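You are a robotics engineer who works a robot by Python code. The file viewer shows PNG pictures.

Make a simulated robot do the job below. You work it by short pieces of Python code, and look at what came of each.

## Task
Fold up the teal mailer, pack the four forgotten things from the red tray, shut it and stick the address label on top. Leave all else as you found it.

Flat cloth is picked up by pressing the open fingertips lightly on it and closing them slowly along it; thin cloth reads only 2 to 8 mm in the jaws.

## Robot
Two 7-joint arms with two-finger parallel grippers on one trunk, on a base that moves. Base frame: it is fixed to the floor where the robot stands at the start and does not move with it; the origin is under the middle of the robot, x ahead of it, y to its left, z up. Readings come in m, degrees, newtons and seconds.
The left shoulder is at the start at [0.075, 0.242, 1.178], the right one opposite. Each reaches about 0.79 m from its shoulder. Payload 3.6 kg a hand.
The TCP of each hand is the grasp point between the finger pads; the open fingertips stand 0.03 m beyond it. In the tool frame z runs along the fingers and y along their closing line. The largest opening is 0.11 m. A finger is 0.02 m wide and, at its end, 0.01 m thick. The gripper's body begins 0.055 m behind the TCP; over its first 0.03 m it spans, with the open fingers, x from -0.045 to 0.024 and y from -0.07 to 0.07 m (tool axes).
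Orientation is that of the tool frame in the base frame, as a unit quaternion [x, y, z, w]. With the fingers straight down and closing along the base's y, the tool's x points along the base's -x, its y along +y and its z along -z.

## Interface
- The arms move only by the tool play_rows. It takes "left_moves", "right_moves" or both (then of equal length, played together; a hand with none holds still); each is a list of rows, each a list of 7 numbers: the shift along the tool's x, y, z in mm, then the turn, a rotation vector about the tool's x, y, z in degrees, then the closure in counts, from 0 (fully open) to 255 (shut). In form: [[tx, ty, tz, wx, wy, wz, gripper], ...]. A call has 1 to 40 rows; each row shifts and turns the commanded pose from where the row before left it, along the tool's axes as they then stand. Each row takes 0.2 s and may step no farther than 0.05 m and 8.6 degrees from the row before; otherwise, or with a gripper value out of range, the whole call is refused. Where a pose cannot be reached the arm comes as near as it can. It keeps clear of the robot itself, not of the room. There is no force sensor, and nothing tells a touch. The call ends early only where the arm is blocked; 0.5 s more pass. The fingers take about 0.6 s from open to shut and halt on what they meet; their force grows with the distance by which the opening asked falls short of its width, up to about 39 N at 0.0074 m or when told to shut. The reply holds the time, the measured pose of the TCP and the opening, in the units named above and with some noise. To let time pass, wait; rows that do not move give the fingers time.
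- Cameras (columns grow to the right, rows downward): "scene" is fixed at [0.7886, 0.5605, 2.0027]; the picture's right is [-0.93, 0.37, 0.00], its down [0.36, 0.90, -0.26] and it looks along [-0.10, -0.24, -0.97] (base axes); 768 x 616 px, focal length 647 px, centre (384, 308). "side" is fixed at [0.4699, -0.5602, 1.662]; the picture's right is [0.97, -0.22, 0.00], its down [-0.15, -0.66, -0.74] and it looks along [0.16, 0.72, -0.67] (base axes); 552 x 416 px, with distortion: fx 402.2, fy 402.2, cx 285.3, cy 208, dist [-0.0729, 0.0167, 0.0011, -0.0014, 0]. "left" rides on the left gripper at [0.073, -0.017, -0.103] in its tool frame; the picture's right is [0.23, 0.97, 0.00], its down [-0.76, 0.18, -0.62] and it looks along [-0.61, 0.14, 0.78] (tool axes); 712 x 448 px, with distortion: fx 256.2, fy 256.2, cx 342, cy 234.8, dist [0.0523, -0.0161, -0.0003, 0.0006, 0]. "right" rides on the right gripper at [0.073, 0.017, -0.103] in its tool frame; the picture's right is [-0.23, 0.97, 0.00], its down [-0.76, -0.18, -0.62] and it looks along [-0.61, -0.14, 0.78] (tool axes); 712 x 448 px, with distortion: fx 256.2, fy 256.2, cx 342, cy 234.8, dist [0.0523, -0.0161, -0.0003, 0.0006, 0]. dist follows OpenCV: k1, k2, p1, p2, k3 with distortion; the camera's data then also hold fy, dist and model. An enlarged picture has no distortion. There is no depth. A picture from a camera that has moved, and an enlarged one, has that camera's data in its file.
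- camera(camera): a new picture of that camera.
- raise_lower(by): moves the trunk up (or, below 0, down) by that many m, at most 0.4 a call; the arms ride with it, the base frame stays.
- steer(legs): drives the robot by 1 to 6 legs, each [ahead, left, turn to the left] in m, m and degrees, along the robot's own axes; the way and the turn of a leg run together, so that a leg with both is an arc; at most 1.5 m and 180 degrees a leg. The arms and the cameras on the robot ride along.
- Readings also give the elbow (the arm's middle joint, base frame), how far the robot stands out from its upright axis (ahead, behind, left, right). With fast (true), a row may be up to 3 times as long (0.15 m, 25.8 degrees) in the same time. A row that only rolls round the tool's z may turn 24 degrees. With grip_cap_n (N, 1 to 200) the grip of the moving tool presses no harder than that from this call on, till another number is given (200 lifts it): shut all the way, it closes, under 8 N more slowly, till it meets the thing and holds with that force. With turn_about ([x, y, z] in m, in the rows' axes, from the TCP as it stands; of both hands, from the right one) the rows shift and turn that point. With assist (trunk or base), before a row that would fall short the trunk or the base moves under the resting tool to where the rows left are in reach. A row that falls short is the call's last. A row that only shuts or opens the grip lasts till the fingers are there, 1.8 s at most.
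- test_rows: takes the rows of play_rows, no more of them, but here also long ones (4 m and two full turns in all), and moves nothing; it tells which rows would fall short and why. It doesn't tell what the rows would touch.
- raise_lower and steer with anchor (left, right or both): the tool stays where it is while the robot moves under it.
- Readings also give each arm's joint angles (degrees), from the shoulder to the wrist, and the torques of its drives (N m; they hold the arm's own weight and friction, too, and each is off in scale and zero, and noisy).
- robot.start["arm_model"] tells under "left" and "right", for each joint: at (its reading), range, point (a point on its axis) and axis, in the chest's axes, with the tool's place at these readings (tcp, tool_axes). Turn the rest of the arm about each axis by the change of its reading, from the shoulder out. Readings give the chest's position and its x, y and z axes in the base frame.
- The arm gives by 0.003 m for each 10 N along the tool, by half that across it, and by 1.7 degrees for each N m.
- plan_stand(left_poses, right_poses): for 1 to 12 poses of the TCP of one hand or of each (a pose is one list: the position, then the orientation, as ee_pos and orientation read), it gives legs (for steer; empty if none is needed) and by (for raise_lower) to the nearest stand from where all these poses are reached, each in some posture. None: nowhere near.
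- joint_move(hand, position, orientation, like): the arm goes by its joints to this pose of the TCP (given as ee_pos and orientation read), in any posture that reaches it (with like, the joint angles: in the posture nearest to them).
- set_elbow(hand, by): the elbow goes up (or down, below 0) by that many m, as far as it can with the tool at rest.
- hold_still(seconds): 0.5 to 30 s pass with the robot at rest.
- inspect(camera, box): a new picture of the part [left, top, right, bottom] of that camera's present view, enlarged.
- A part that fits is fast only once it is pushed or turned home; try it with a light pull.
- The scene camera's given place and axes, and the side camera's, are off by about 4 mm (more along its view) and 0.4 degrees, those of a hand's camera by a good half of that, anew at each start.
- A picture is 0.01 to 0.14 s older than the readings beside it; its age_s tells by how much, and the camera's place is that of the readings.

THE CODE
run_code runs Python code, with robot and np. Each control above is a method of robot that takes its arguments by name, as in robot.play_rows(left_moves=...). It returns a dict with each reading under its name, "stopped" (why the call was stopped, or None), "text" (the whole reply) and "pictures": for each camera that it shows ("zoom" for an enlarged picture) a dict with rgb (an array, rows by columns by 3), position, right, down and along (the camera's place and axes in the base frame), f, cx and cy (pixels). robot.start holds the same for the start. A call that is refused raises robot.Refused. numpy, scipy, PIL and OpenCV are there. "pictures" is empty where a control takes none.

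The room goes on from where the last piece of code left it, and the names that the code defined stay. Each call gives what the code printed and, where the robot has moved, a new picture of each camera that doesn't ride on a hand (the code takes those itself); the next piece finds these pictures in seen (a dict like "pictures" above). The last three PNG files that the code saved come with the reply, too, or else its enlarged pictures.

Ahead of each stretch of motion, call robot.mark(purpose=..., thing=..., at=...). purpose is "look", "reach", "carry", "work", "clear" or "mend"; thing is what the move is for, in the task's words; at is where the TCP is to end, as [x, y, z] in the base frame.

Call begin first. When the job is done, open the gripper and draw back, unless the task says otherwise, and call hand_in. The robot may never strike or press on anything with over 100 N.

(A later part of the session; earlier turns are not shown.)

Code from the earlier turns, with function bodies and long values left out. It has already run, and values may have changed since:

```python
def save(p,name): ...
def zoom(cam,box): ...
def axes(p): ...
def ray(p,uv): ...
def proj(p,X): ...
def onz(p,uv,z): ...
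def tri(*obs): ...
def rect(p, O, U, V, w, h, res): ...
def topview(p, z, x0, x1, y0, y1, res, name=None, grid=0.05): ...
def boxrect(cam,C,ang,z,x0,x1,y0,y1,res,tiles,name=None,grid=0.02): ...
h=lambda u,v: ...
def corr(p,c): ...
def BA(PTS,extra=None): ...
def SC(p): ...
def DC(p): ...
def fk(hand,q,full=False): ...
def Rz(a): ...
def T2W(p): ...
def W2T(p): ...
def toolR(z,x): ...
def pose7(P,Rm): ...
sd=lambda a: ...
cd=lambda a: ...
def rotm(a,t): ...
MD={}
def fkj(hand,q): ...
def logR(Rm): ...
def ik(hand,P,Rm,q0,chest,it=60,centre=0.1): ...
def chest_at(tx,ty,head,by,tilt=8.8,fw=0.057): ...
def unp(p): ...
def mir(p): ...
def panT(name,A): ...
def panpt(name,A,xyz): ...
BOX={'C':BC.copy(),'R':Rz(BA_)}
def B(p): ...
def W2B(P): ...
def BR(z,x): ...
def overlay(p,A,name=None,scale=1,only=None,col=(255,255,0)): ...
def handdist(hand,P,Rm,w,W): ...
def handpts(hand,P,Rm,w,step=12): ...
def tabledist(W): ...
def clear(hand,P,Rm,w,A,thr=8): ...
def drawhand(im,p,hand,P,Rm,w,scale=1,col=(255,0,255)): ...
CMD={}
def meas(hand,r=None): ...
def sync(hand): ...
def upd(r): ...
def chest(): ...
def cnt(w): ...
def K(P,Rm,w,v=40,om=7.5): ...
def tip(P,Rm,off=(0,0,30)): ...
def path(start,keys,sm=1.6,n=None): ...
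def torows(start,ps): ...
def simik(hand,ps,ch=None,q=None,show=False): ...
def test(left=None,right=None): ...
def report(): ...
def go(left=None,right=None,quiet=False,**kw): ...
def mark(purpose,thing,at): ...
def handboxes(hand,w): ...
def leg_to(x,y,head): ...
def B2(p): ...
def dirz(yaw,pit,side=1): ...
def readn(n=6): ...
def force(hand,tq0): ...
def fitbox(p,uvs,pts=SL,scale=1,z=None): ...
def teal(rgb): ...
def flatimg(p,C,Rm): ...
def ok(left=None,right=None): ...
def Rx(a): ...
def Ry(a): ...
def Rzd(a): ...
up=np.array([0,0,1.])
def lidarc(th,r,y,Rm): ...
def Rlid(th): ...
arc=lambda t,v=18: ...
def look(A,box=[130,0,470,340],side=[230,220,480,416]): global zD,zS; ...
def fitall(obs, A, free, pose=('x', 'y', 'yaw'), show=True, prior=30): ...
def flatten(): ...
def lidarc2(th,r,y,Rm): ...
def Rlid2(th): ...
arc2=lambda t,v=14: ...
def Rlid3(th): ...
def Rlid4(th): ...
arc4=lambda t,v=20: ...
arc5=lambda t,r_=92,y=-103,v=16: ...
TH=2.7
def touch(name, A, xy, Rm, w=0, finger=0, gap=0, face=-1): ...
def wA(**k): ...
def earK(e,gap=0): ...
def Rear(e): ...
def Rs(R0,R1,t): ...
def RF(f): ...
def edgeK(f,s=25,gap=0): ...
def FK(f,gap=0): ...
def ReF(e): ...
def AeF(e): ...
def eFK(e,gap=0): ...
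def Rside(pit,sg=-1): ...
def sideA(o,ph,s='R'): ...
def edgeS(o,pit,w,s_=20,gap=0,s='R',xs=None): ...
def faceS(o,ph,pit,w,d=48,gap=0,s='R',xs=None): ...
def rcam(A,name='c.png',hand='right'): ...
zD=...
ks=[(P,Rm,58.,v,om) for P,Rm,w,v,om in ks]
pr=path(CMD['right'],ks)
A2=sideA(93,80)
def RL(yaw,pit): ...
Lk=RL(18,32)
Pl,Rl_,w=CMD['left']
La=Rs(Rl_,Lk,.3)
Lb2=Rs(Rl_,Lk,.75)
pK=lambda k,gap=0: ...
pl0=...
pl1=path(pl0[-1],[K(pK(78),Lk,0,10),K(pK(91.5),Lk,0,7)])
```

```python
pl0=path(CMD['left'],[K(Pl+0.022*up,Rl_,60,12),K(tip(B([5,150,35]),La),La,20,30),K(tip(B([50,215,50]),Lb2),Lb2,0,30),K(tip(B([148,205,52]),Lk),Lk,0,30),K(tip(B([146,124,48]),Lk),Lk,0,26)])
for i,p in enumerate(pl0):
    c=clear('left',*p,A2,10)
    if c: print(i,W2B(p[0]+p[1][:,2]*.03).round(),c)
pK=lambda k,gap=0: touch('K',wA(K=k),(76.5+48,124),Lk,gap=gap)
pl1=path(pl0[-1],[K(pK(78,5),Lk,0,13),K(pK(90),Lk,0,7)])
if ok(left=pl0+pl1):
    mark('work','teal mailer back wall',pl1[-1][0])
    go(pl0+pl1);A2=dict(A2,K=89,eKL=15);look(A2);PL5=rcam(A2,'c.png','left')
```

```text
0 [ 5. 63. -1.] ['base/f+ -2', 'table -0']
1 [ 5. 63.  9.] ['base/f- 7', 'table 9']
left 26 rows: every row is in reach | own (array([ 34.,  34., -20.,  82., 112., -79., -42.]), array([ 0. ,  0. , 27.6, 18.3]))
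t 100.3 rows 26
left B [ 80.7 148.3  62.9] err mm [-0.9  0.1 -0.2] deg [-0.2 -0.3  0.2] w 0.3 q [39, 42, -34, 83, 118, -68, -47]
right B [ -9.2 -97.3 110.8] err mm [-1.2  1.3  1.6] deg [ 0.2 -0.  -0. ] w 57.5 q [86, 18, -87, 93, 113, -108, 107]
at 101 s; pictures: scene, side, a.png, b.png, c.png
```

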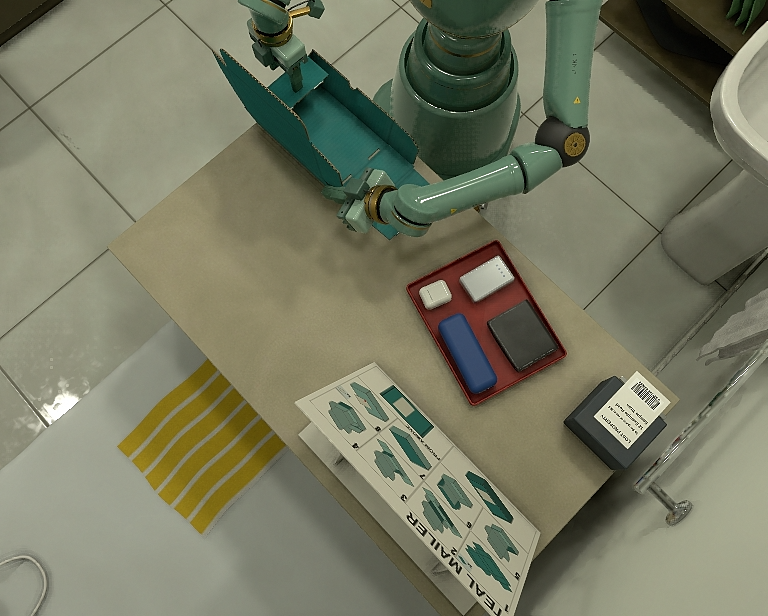

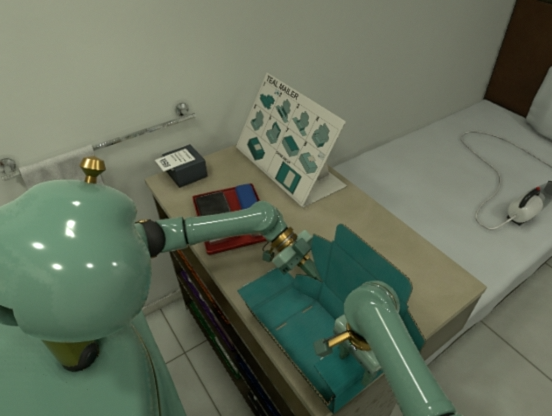

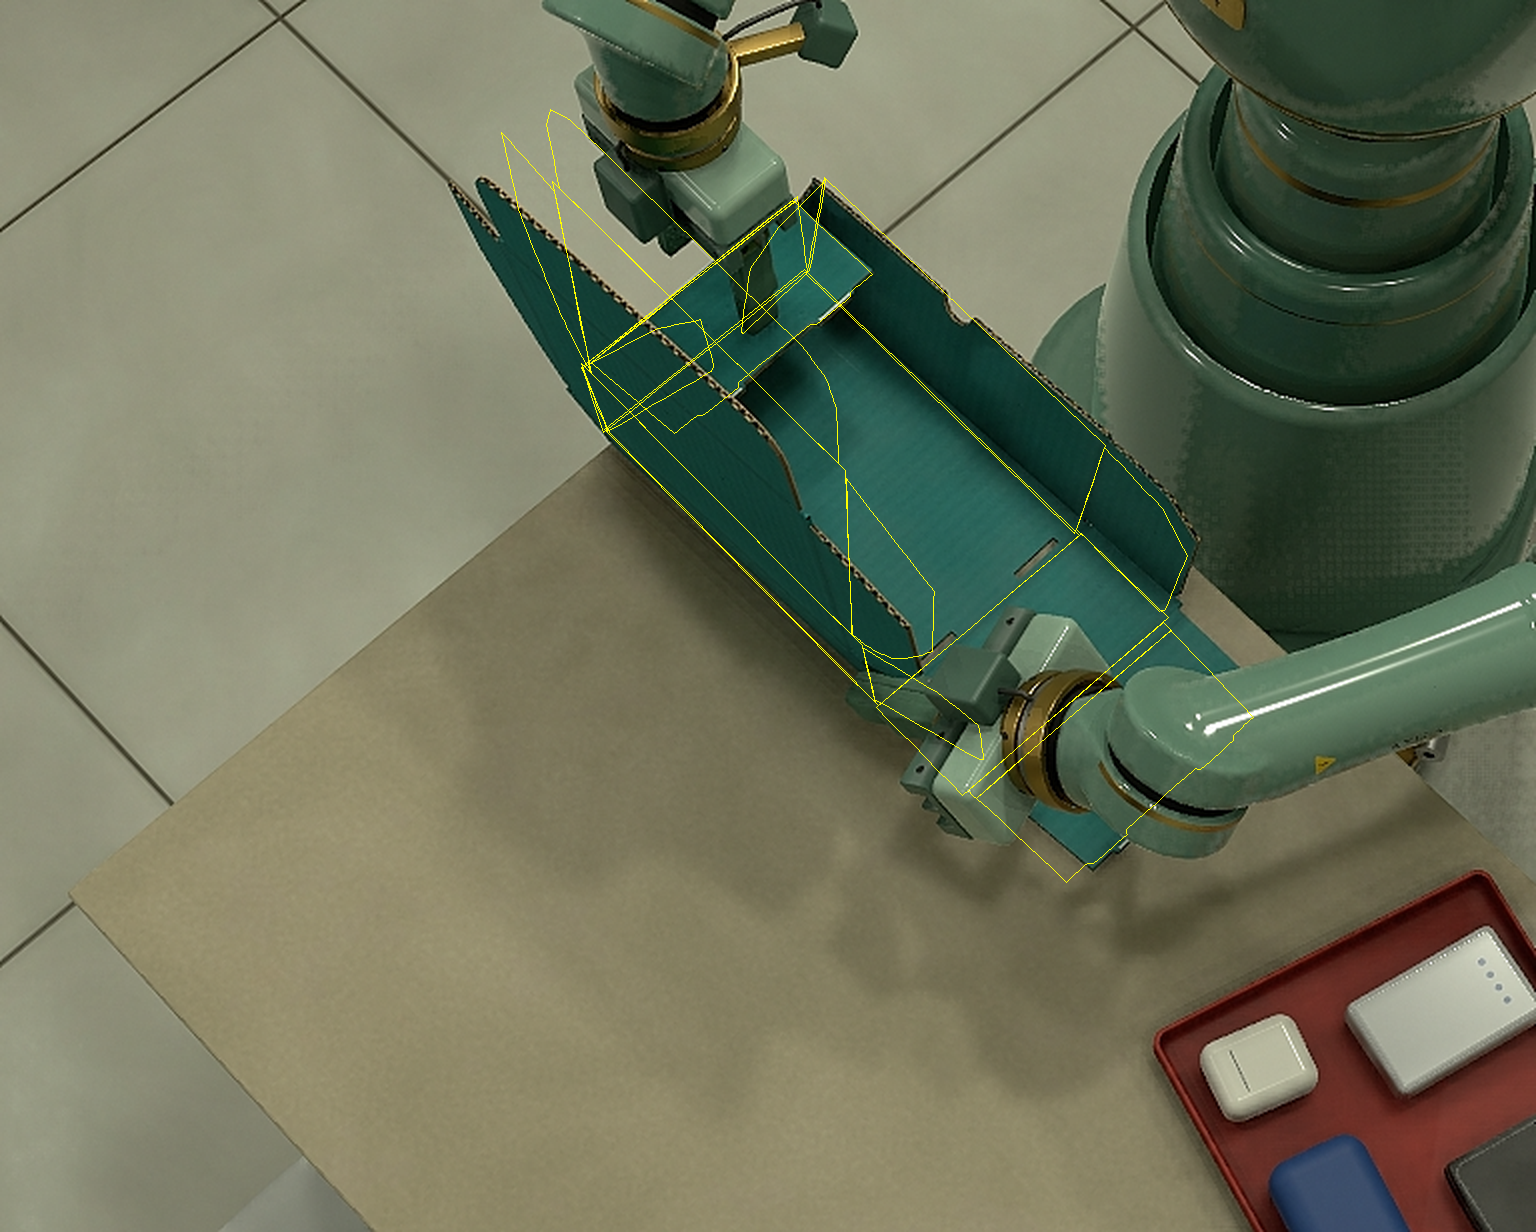

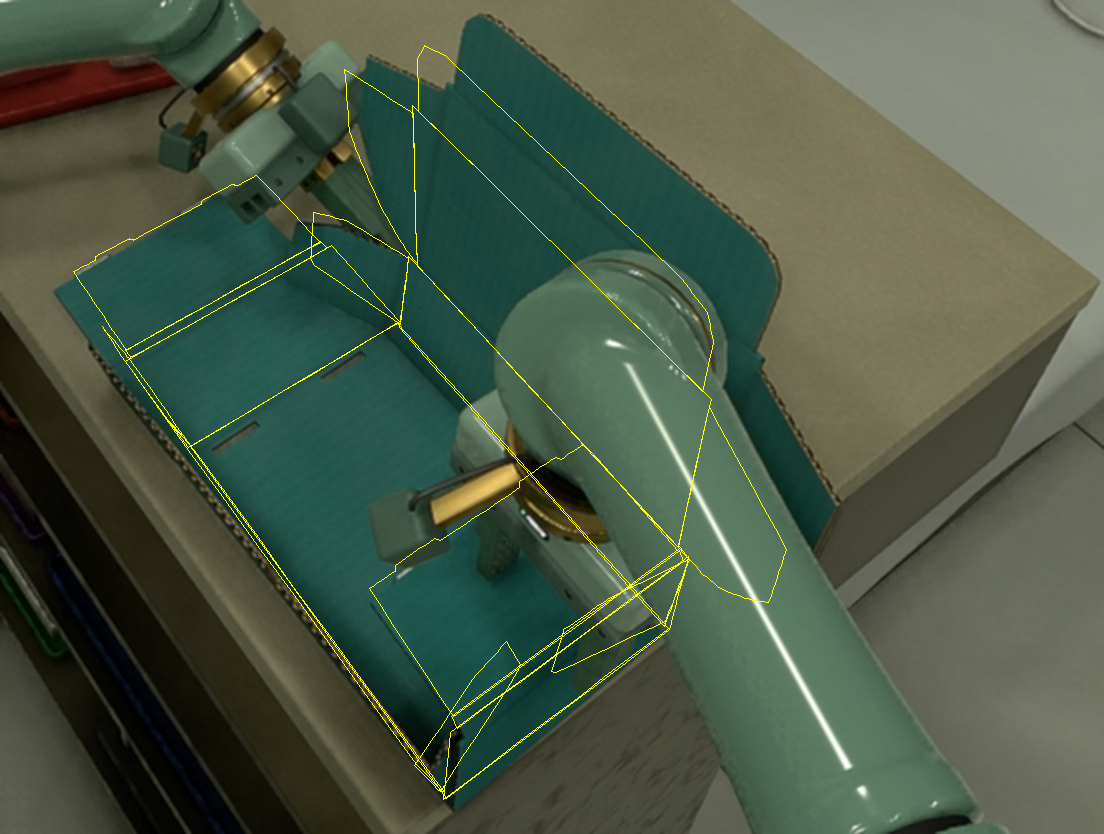

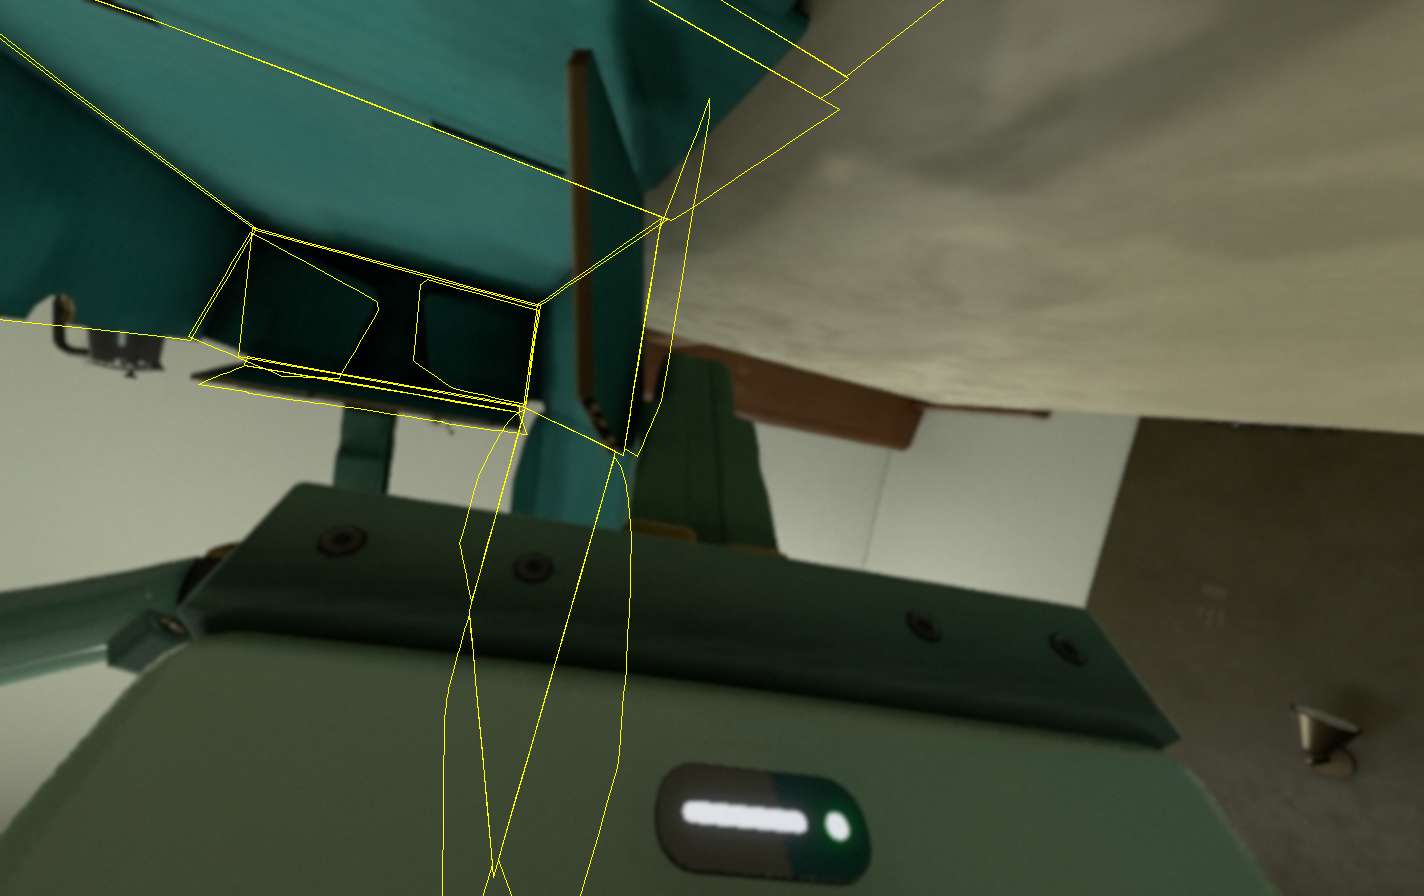

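```python
A=A2
obs=[(zS,2,'iL',(71,265.5),(1092,869)),(zS,2,'base',(-41,112),(1036,557)),(zS,2,'base',(41,112),(937,649)),(zD,2,'iL',(-71,265.5),(54,292)),(zD,2,'base',(-41,112),(236,437)),(zD,2,'base',(41,112),(343,366)),
(zS,2,'wR',(269,-169,-1),(450,182)),(zS,2,'wL',(269,169,-1),(910,628)),(zS,2,'lid',(297.5,107,-1),(806,515)),(zD,2,'lid',(297.5,-107,-1),(762,358)),(zD,2,'wR',(269,-169,-1),(839,500)),(zD,2,'wL',(269,169,-1),(368,57)),
(zS,2,'F',(-147.5,-115,-1),(816,180)),(zS,2,'eFL',(-130,187,-1),(1199,541)),(zS,2,'F',(-147.5,115,-1),(1111,436)),(zD,2,'eKL',(130,187,-1),(297,223)),(zD,2,'K',(148,115,-1),(418,258)),
(PL5,2,'eKL',(84,187,-1),(580,56)),(PL5,2,'eKL',(130,187,-1),(586,397)),(PL5,2,'base',(41,112),(497,148)),(PL5,2,'iR',(-71,-265.5,-1),(191,376)),(zS,2,'iR',(-71,-265.5,-TH),(870,273)),(zD,2,'iR',(-71,-265.5,-TH),(371,598)),(zD,2,'oR',(-78,-189.5,-TH),(460,730)),(PL5,2,'K',(148,-115),(541,403))]
A=fitall(obs,A,['K','lid','F','eKL','oR','sR','iR'])
overlay(PL5,A,'c.png',2);overlay(zS,A,'a.png',2)
```

```text
pose {'x': -4.7, 'y': -1.4, 'yaw': 2.8} {'K': 81.5, 'wR': 11.0, 'lid': 3.6, 'eKL': 22.3, 'eKR': 100.0, 'F': 74.9, 'eFL': 0.7, 'eFR': 105.0, 'oR': 96.0, 'sR': -0.9, 'iR': 82.7} T [0.1038 0.1117 0.803 ] yaw 24.1 
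res [[3.0, -4.0], [2.0, -3.0], [-2.0, 1.0], [-2.0, -4.0], [-2.0, -2.0], [-1.0, -3.0], [0.0, -3.0], [-0.0, -3.0], [2.0, 1.0], [1.0, -8.0], [-3.0, -4.0], [0.0, -6.0], [-3.0, -4.0], [-2.0, -4.0], [-2.0, -4.0], [-2.0, -4.0], [-14.0, -6.0], [3.0, 25.0], [-7.0, 6.0], [3.0, 12.0], [2.0, -1.0], [3.0, -3.0], [-3.0, 0.0], [-6.0, 6.0], [-2.0, 6.0]]
at 101 s; pictures: c.png, a.png
```

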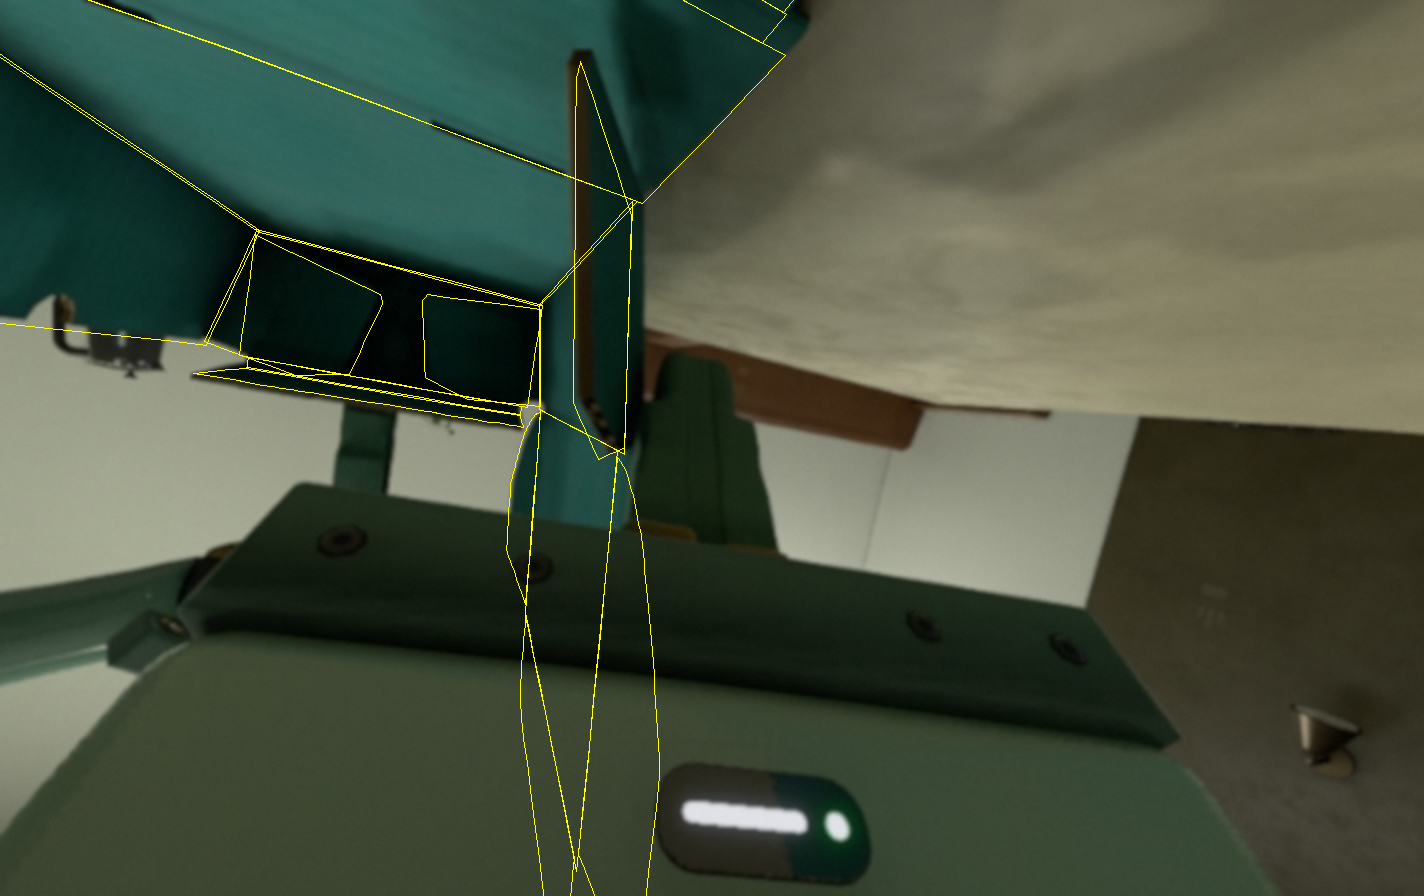

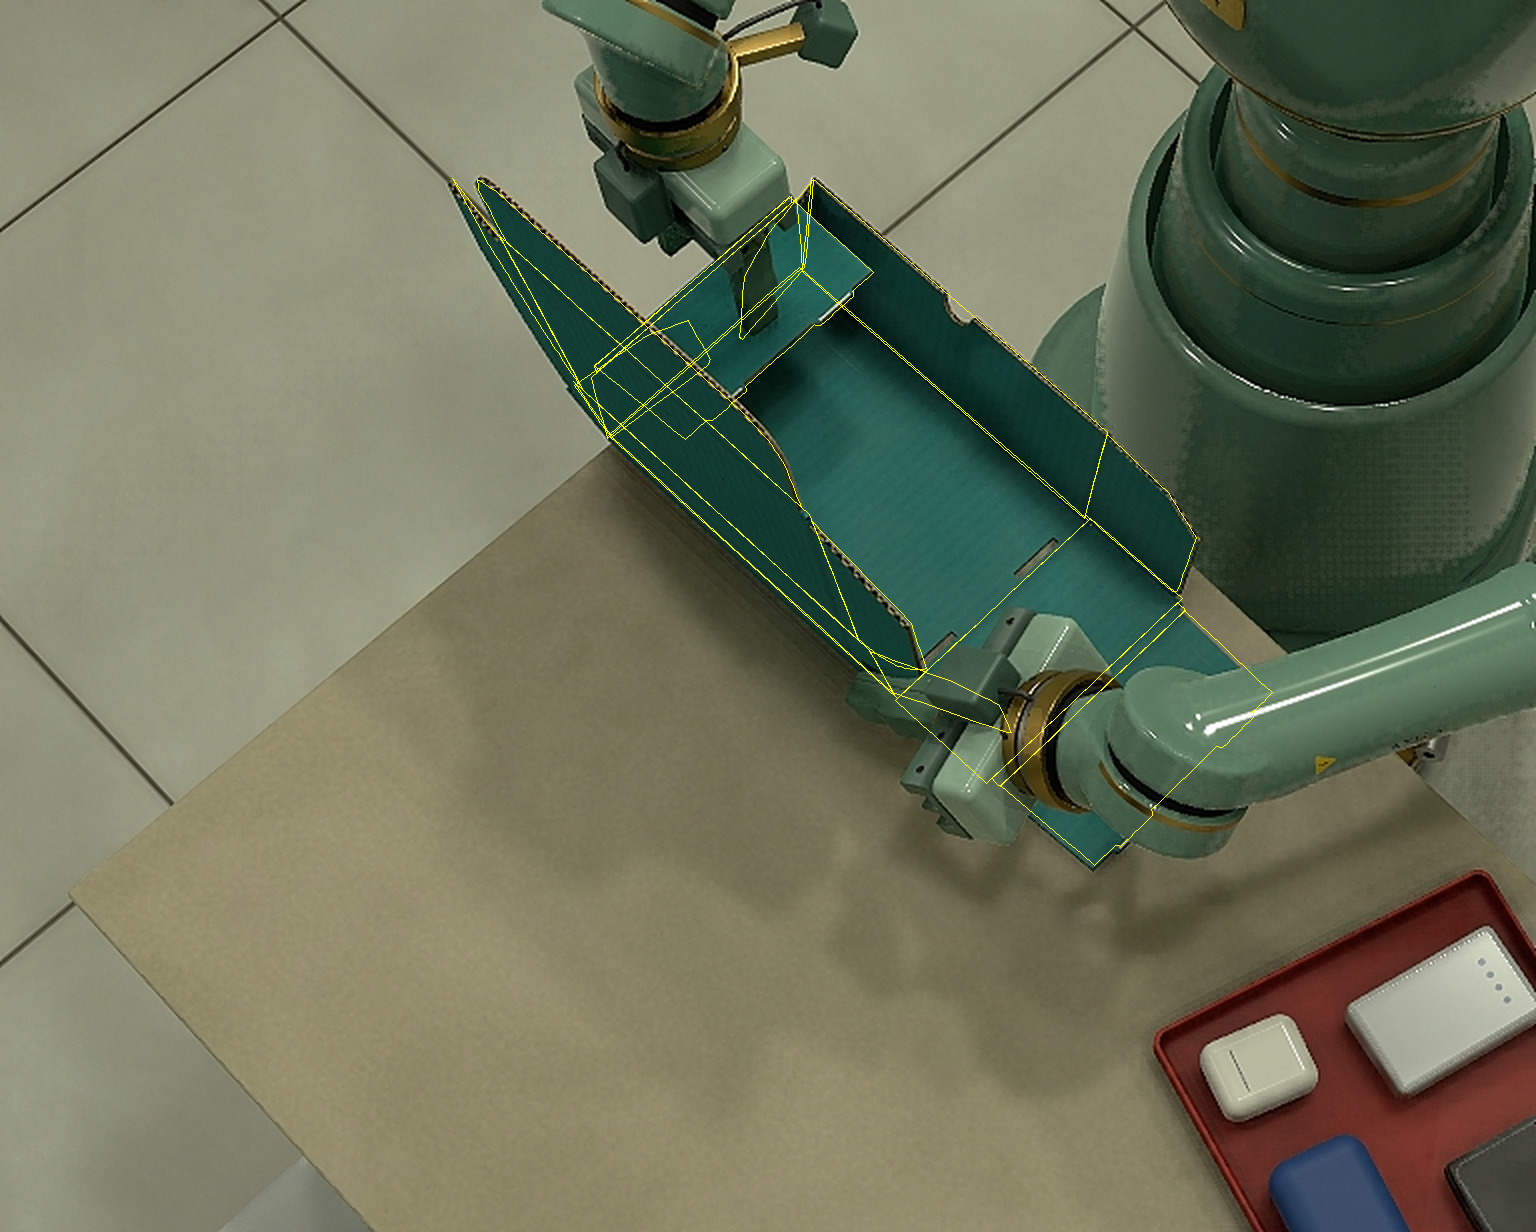

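```python
P,Rm,w=CMD['right'];Pl,Rl_,wl=CMD['left'];ex=BOX['R'][:,0]
pr=[(P-up*0.002,Rm,w),(P-up*0.0045,Rm,w)]
pl=[CMD['left']]*3+[(Pl-ex*0.003*k,Rl_,wl) for k in (1,2,3)]
go(pl,pr);A=wA(K=89,eKL=25);look(A);PL5=rcam(A,'c.png','left')
```

```text
t 102.0 rows 6
left B [ 84.4 145.1  62.7] err mm [-0.2  1.6 -0.4] deg [-0.1 -0.2  0.1] w 0.3 q [37, 43, -33, 86, 118, -66, -46]
right B [ -7.8 -97.6 109.2] err mm [0.1 1.1 4.5] deg [0.6 0.1 0.1] w 57.1 q [86, 18, -87, 92, 112, -108, 107]
at 102 s; pictures: scene, side, a.png, b.png, c.png
```

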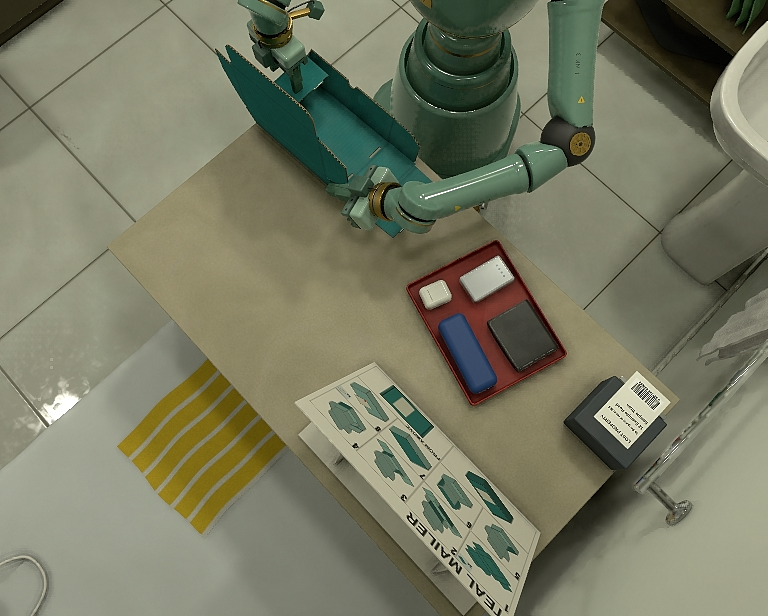

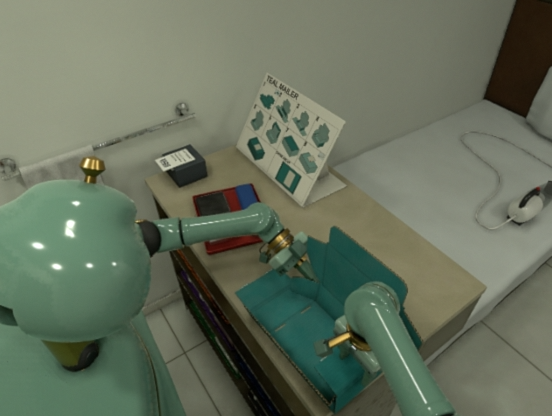

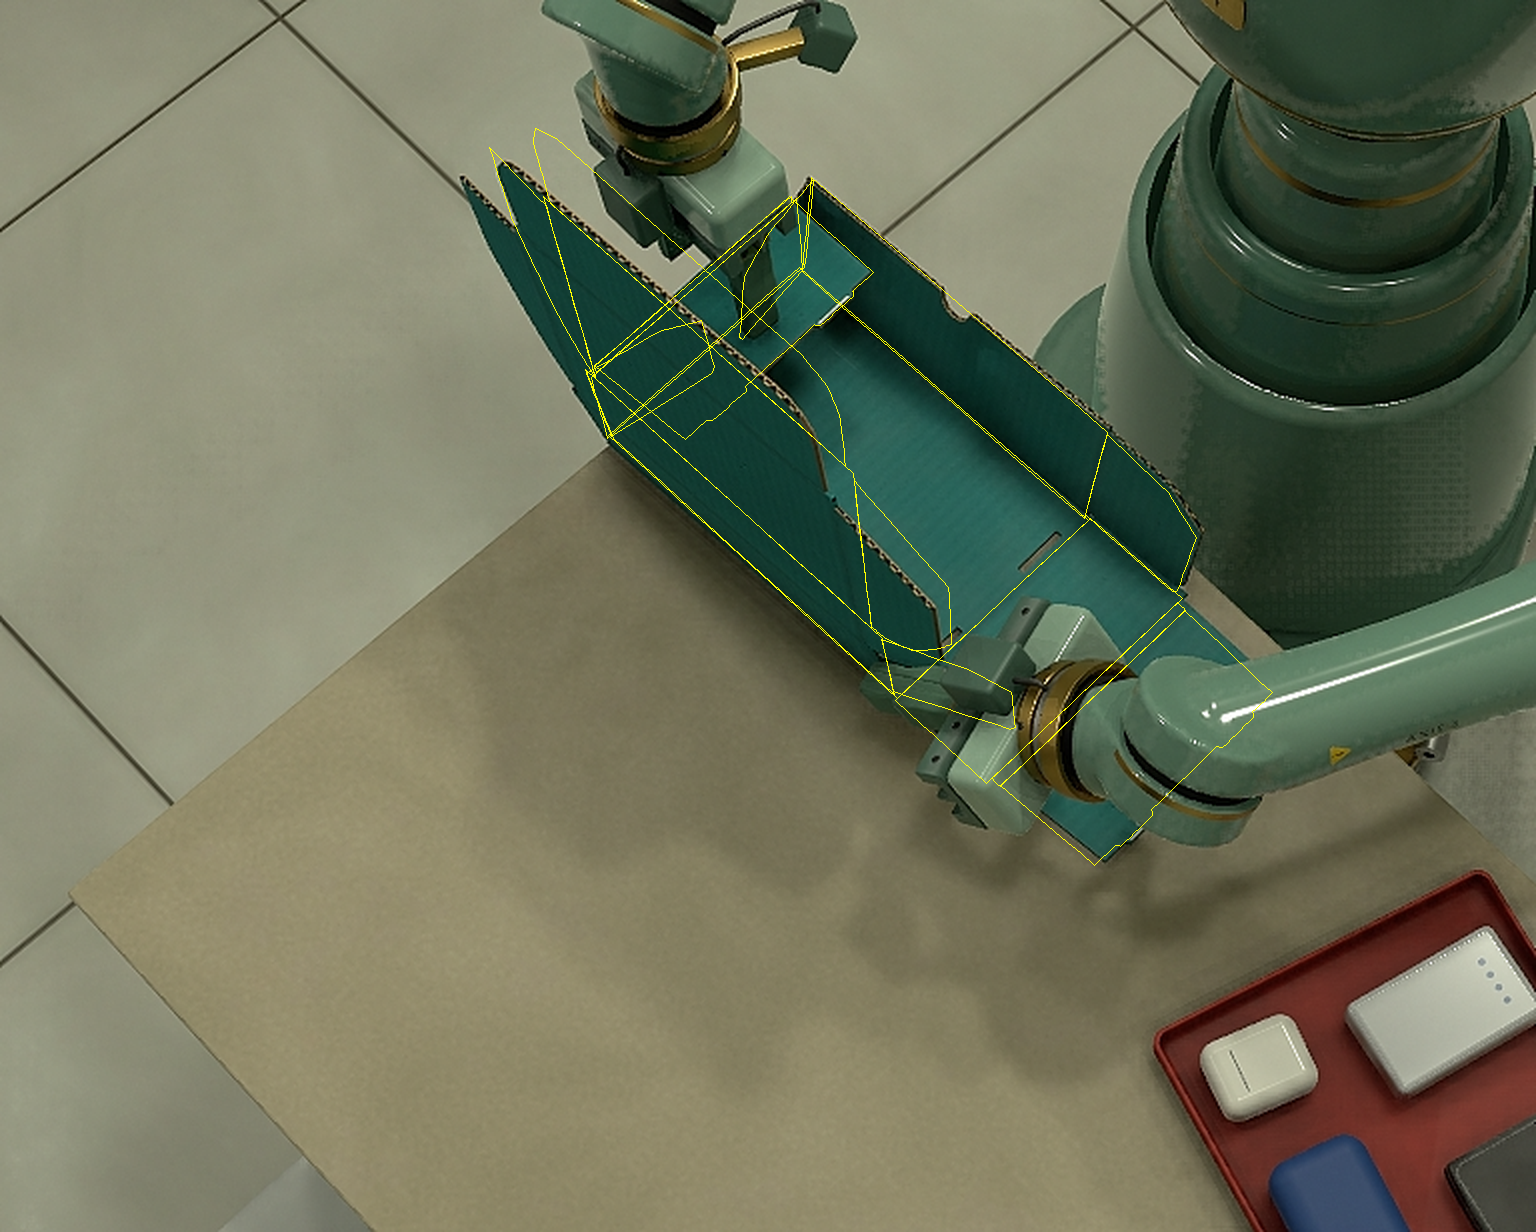

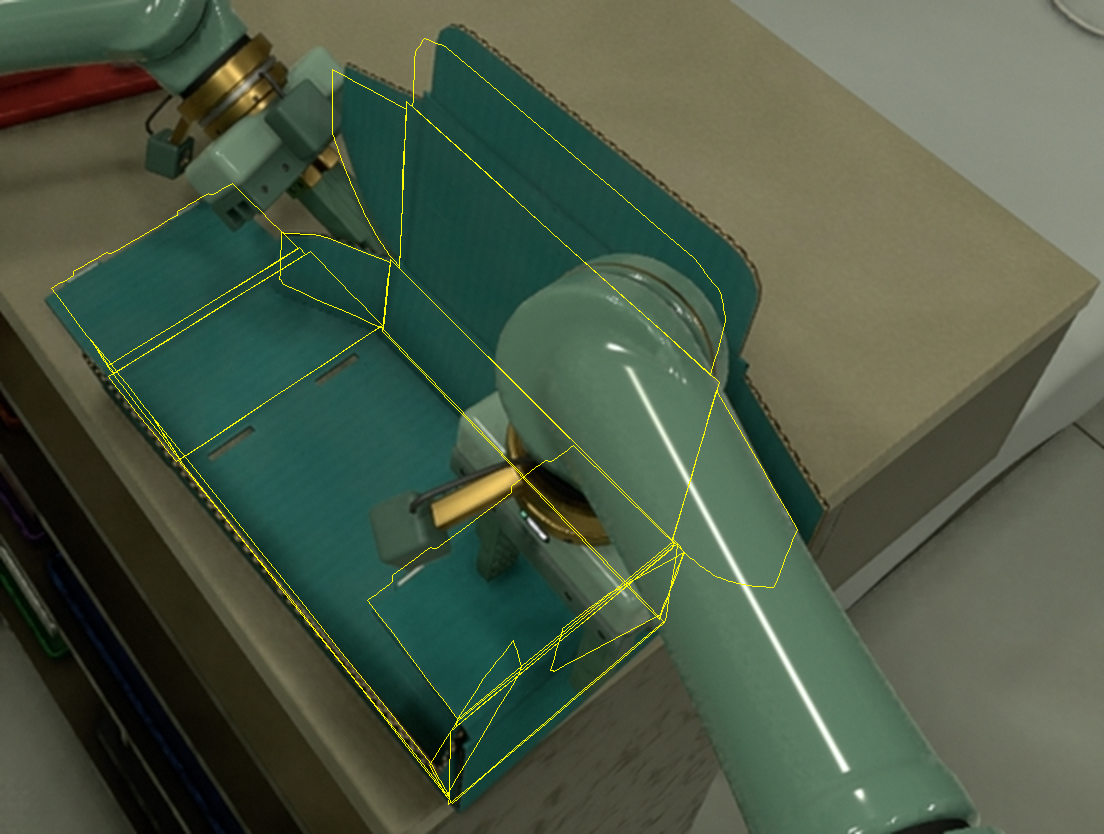

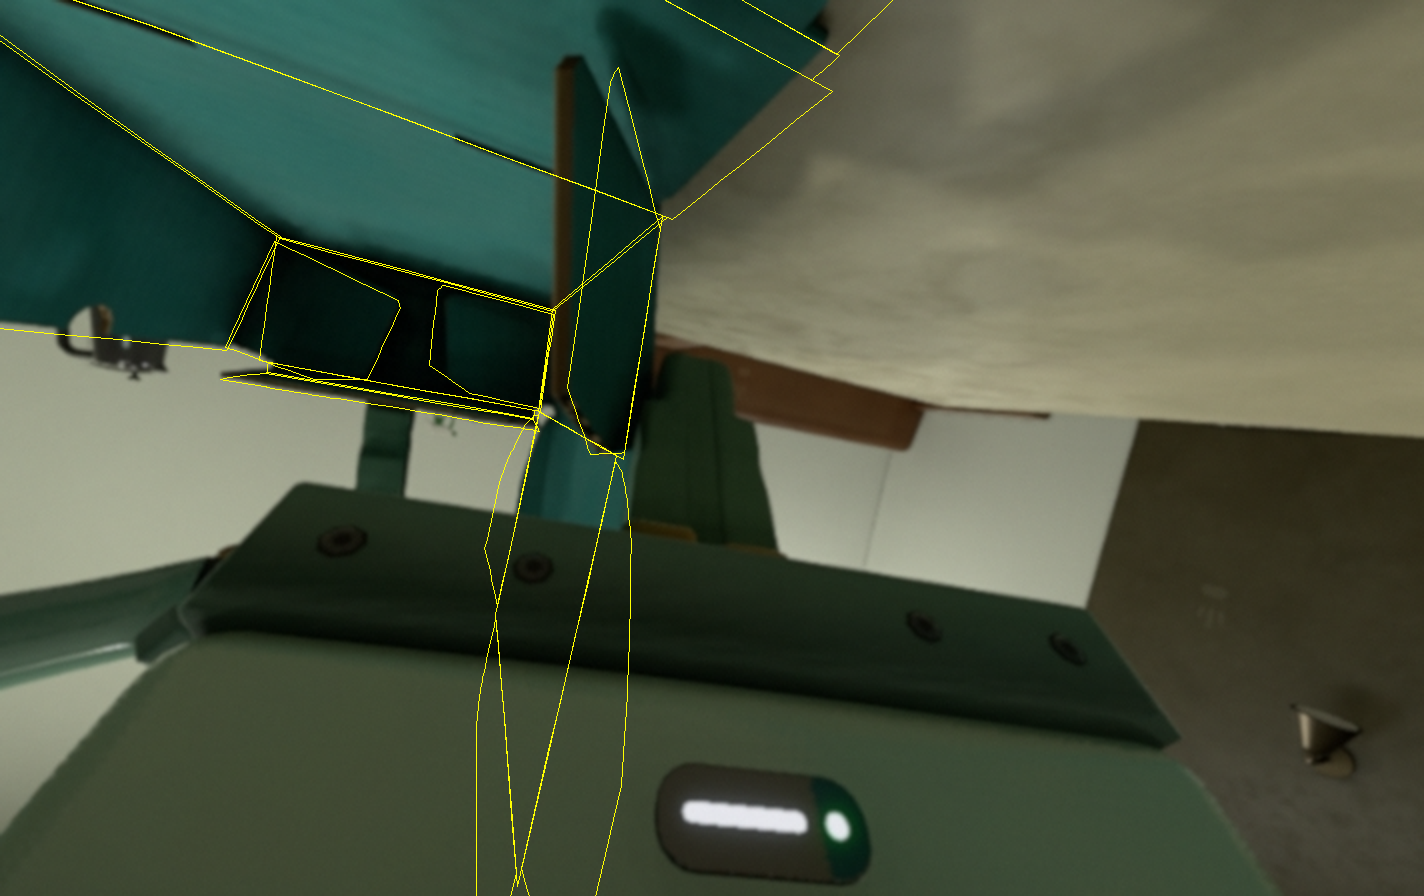

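```python
obs=[(zS,2,'iL',(71,265.5),(1104,862)),(zS,2,'base',(-41,112),(1040,551)),(zD,2,'iL',(-71,265.5),(45,298)),(zD,2,'base',(-41,112),(232,443)),(zD,2,'base',(41,112),(336,369)),
(zS,2,'wR',(269,-169,-1),(463,179)),(zS,2,'wL',(269,169,-1),(936,610)),(zS,2,'lid',(297.5,107,-1),(830,496)),(zD,2,'lid',(297.5,-107,-1),(746,365)),(zD,2,'wR',(269,-169,-1),(826,507)),(zD,2,'wL',(269,169,-1),(346,67)),
(zS,2,'F',(-147.5,-115,-1),(811,180)),(zS,2,'eFL',(-130,187,-1),(1203,533)),(zS,2,'F',(-147.5,115,-1),(1113,431)),(PL5,2,'eKL',(130,187,-1),(558,392)),(PL5,2,'base',(41,112),(522,162)),(PL5,2,'iR',(-71,-265.5,-1),(221,373)),(zS,2,'iR',(-71,-265.5,-TH),(868,274)),(zD,2,'iR',(-71,-265.5,-TH),(368,606)),(zD,2,'oR',(-78,-189.5,-TH),(463,735)),(PL5,2,'K',(148,-115),(553,406))]
A=fitall(obs,A,['K','lid','F','eKL','oR','sR','iR'])
Lf=BR([0,-sd(6),-cd(6)],[0,1,0])
Pl,Rl_,wl=CMD['left'];ex=BOX['R'][:,0];ey=BOX['R'][:,1]
L1=Rs(Rl_,Lf,.45)
pl=path(CMD['left'],[K(Pl+ex*0.012+ey*0.008,Rl_,0,12),K(tip(B([100,205,70]),Rl_),Rl_,0,30),K(tip(B([0,170,100]),L1),L1,30),K(tip(B([-88,55,88]),Lf),Lf,50,35)])
for i,p in enumerate(pl):
    c=clear('left',*p,A,10);dh=min(handdist('right',*meas('right'),58,handpts('left',*p)).values())
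    if c or dh<40: print(i,W2B(p[0]+p[1][:,2]*.03).round(),c,round(dh))
if ok(left=pl):
    mark('reach','teal mailer front wall',tip(B([-78,50,30]),Lf))
    go(pl);look(A);PL5=rcam(A,'c.png','left')
```

```text
pose {'x': -0.9, 'y': -0.4, 'yaw': 1.2} {'K': 86.2, 'wR': 11.0, 'lid': 0.9, 'eKL': 25.3, 'eKR': 100.0, 'F': 75.1, 'eFL': 0.7, 'eFR': 105.0, 'oR': 95.5, 'sR': 1.2, 'iR': 84.5} T [0.1029 0.1118 0.803 ] yaw 25.3 
res [[1.0, -3.0], [1.0, -2.0], [-1.0, -3.0], [-2.0, -4.0], [1.0, -4.0], [0.0, -8.0], [-2.0, -4.0], [2.0, 1.0], [-0.0, -8.0], [-3.0, -5.0], [0.0, -8.0], [-3.0, -4.0], [-2.0, -4.0], [-3.0, -6.0], [-0.0, 3.0], [2.0, 10.0], [1.0, -1.0], [4.0, -2.0], [2.0, -1.0], [-3.0, 3.0], [-7.0, 6.0]]
0 [ 98. 119.  47.] ['K/f- 9', 'eKL/r- 6', 'wL/block 7'] 192
left 14 rows: every row is in reach | own (array([  73.,   37.,  -76.,  124.,  110., -115.,   38.]), array([ 0. ,  0. , 18.6, 11.8]))
t 105.4 rows 14
left B [-89.8  59.1 118. ] err mm [-1.8  1.   0.2] deg [ 0.1  0.2 -0.4] w 52.8 q [71, 37, -73, 125, 111, -118, 39]
right B [ -9.2 -97.5 106.8] err mm [-0.2  1.1  2.1] deg [ 0.1  0.1 -0.1] w 57.5 q [86, 17, -87, 92, 112, -108, 107]
at 105 s; pictures: scene, side, a.png, b.png, c.png
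```

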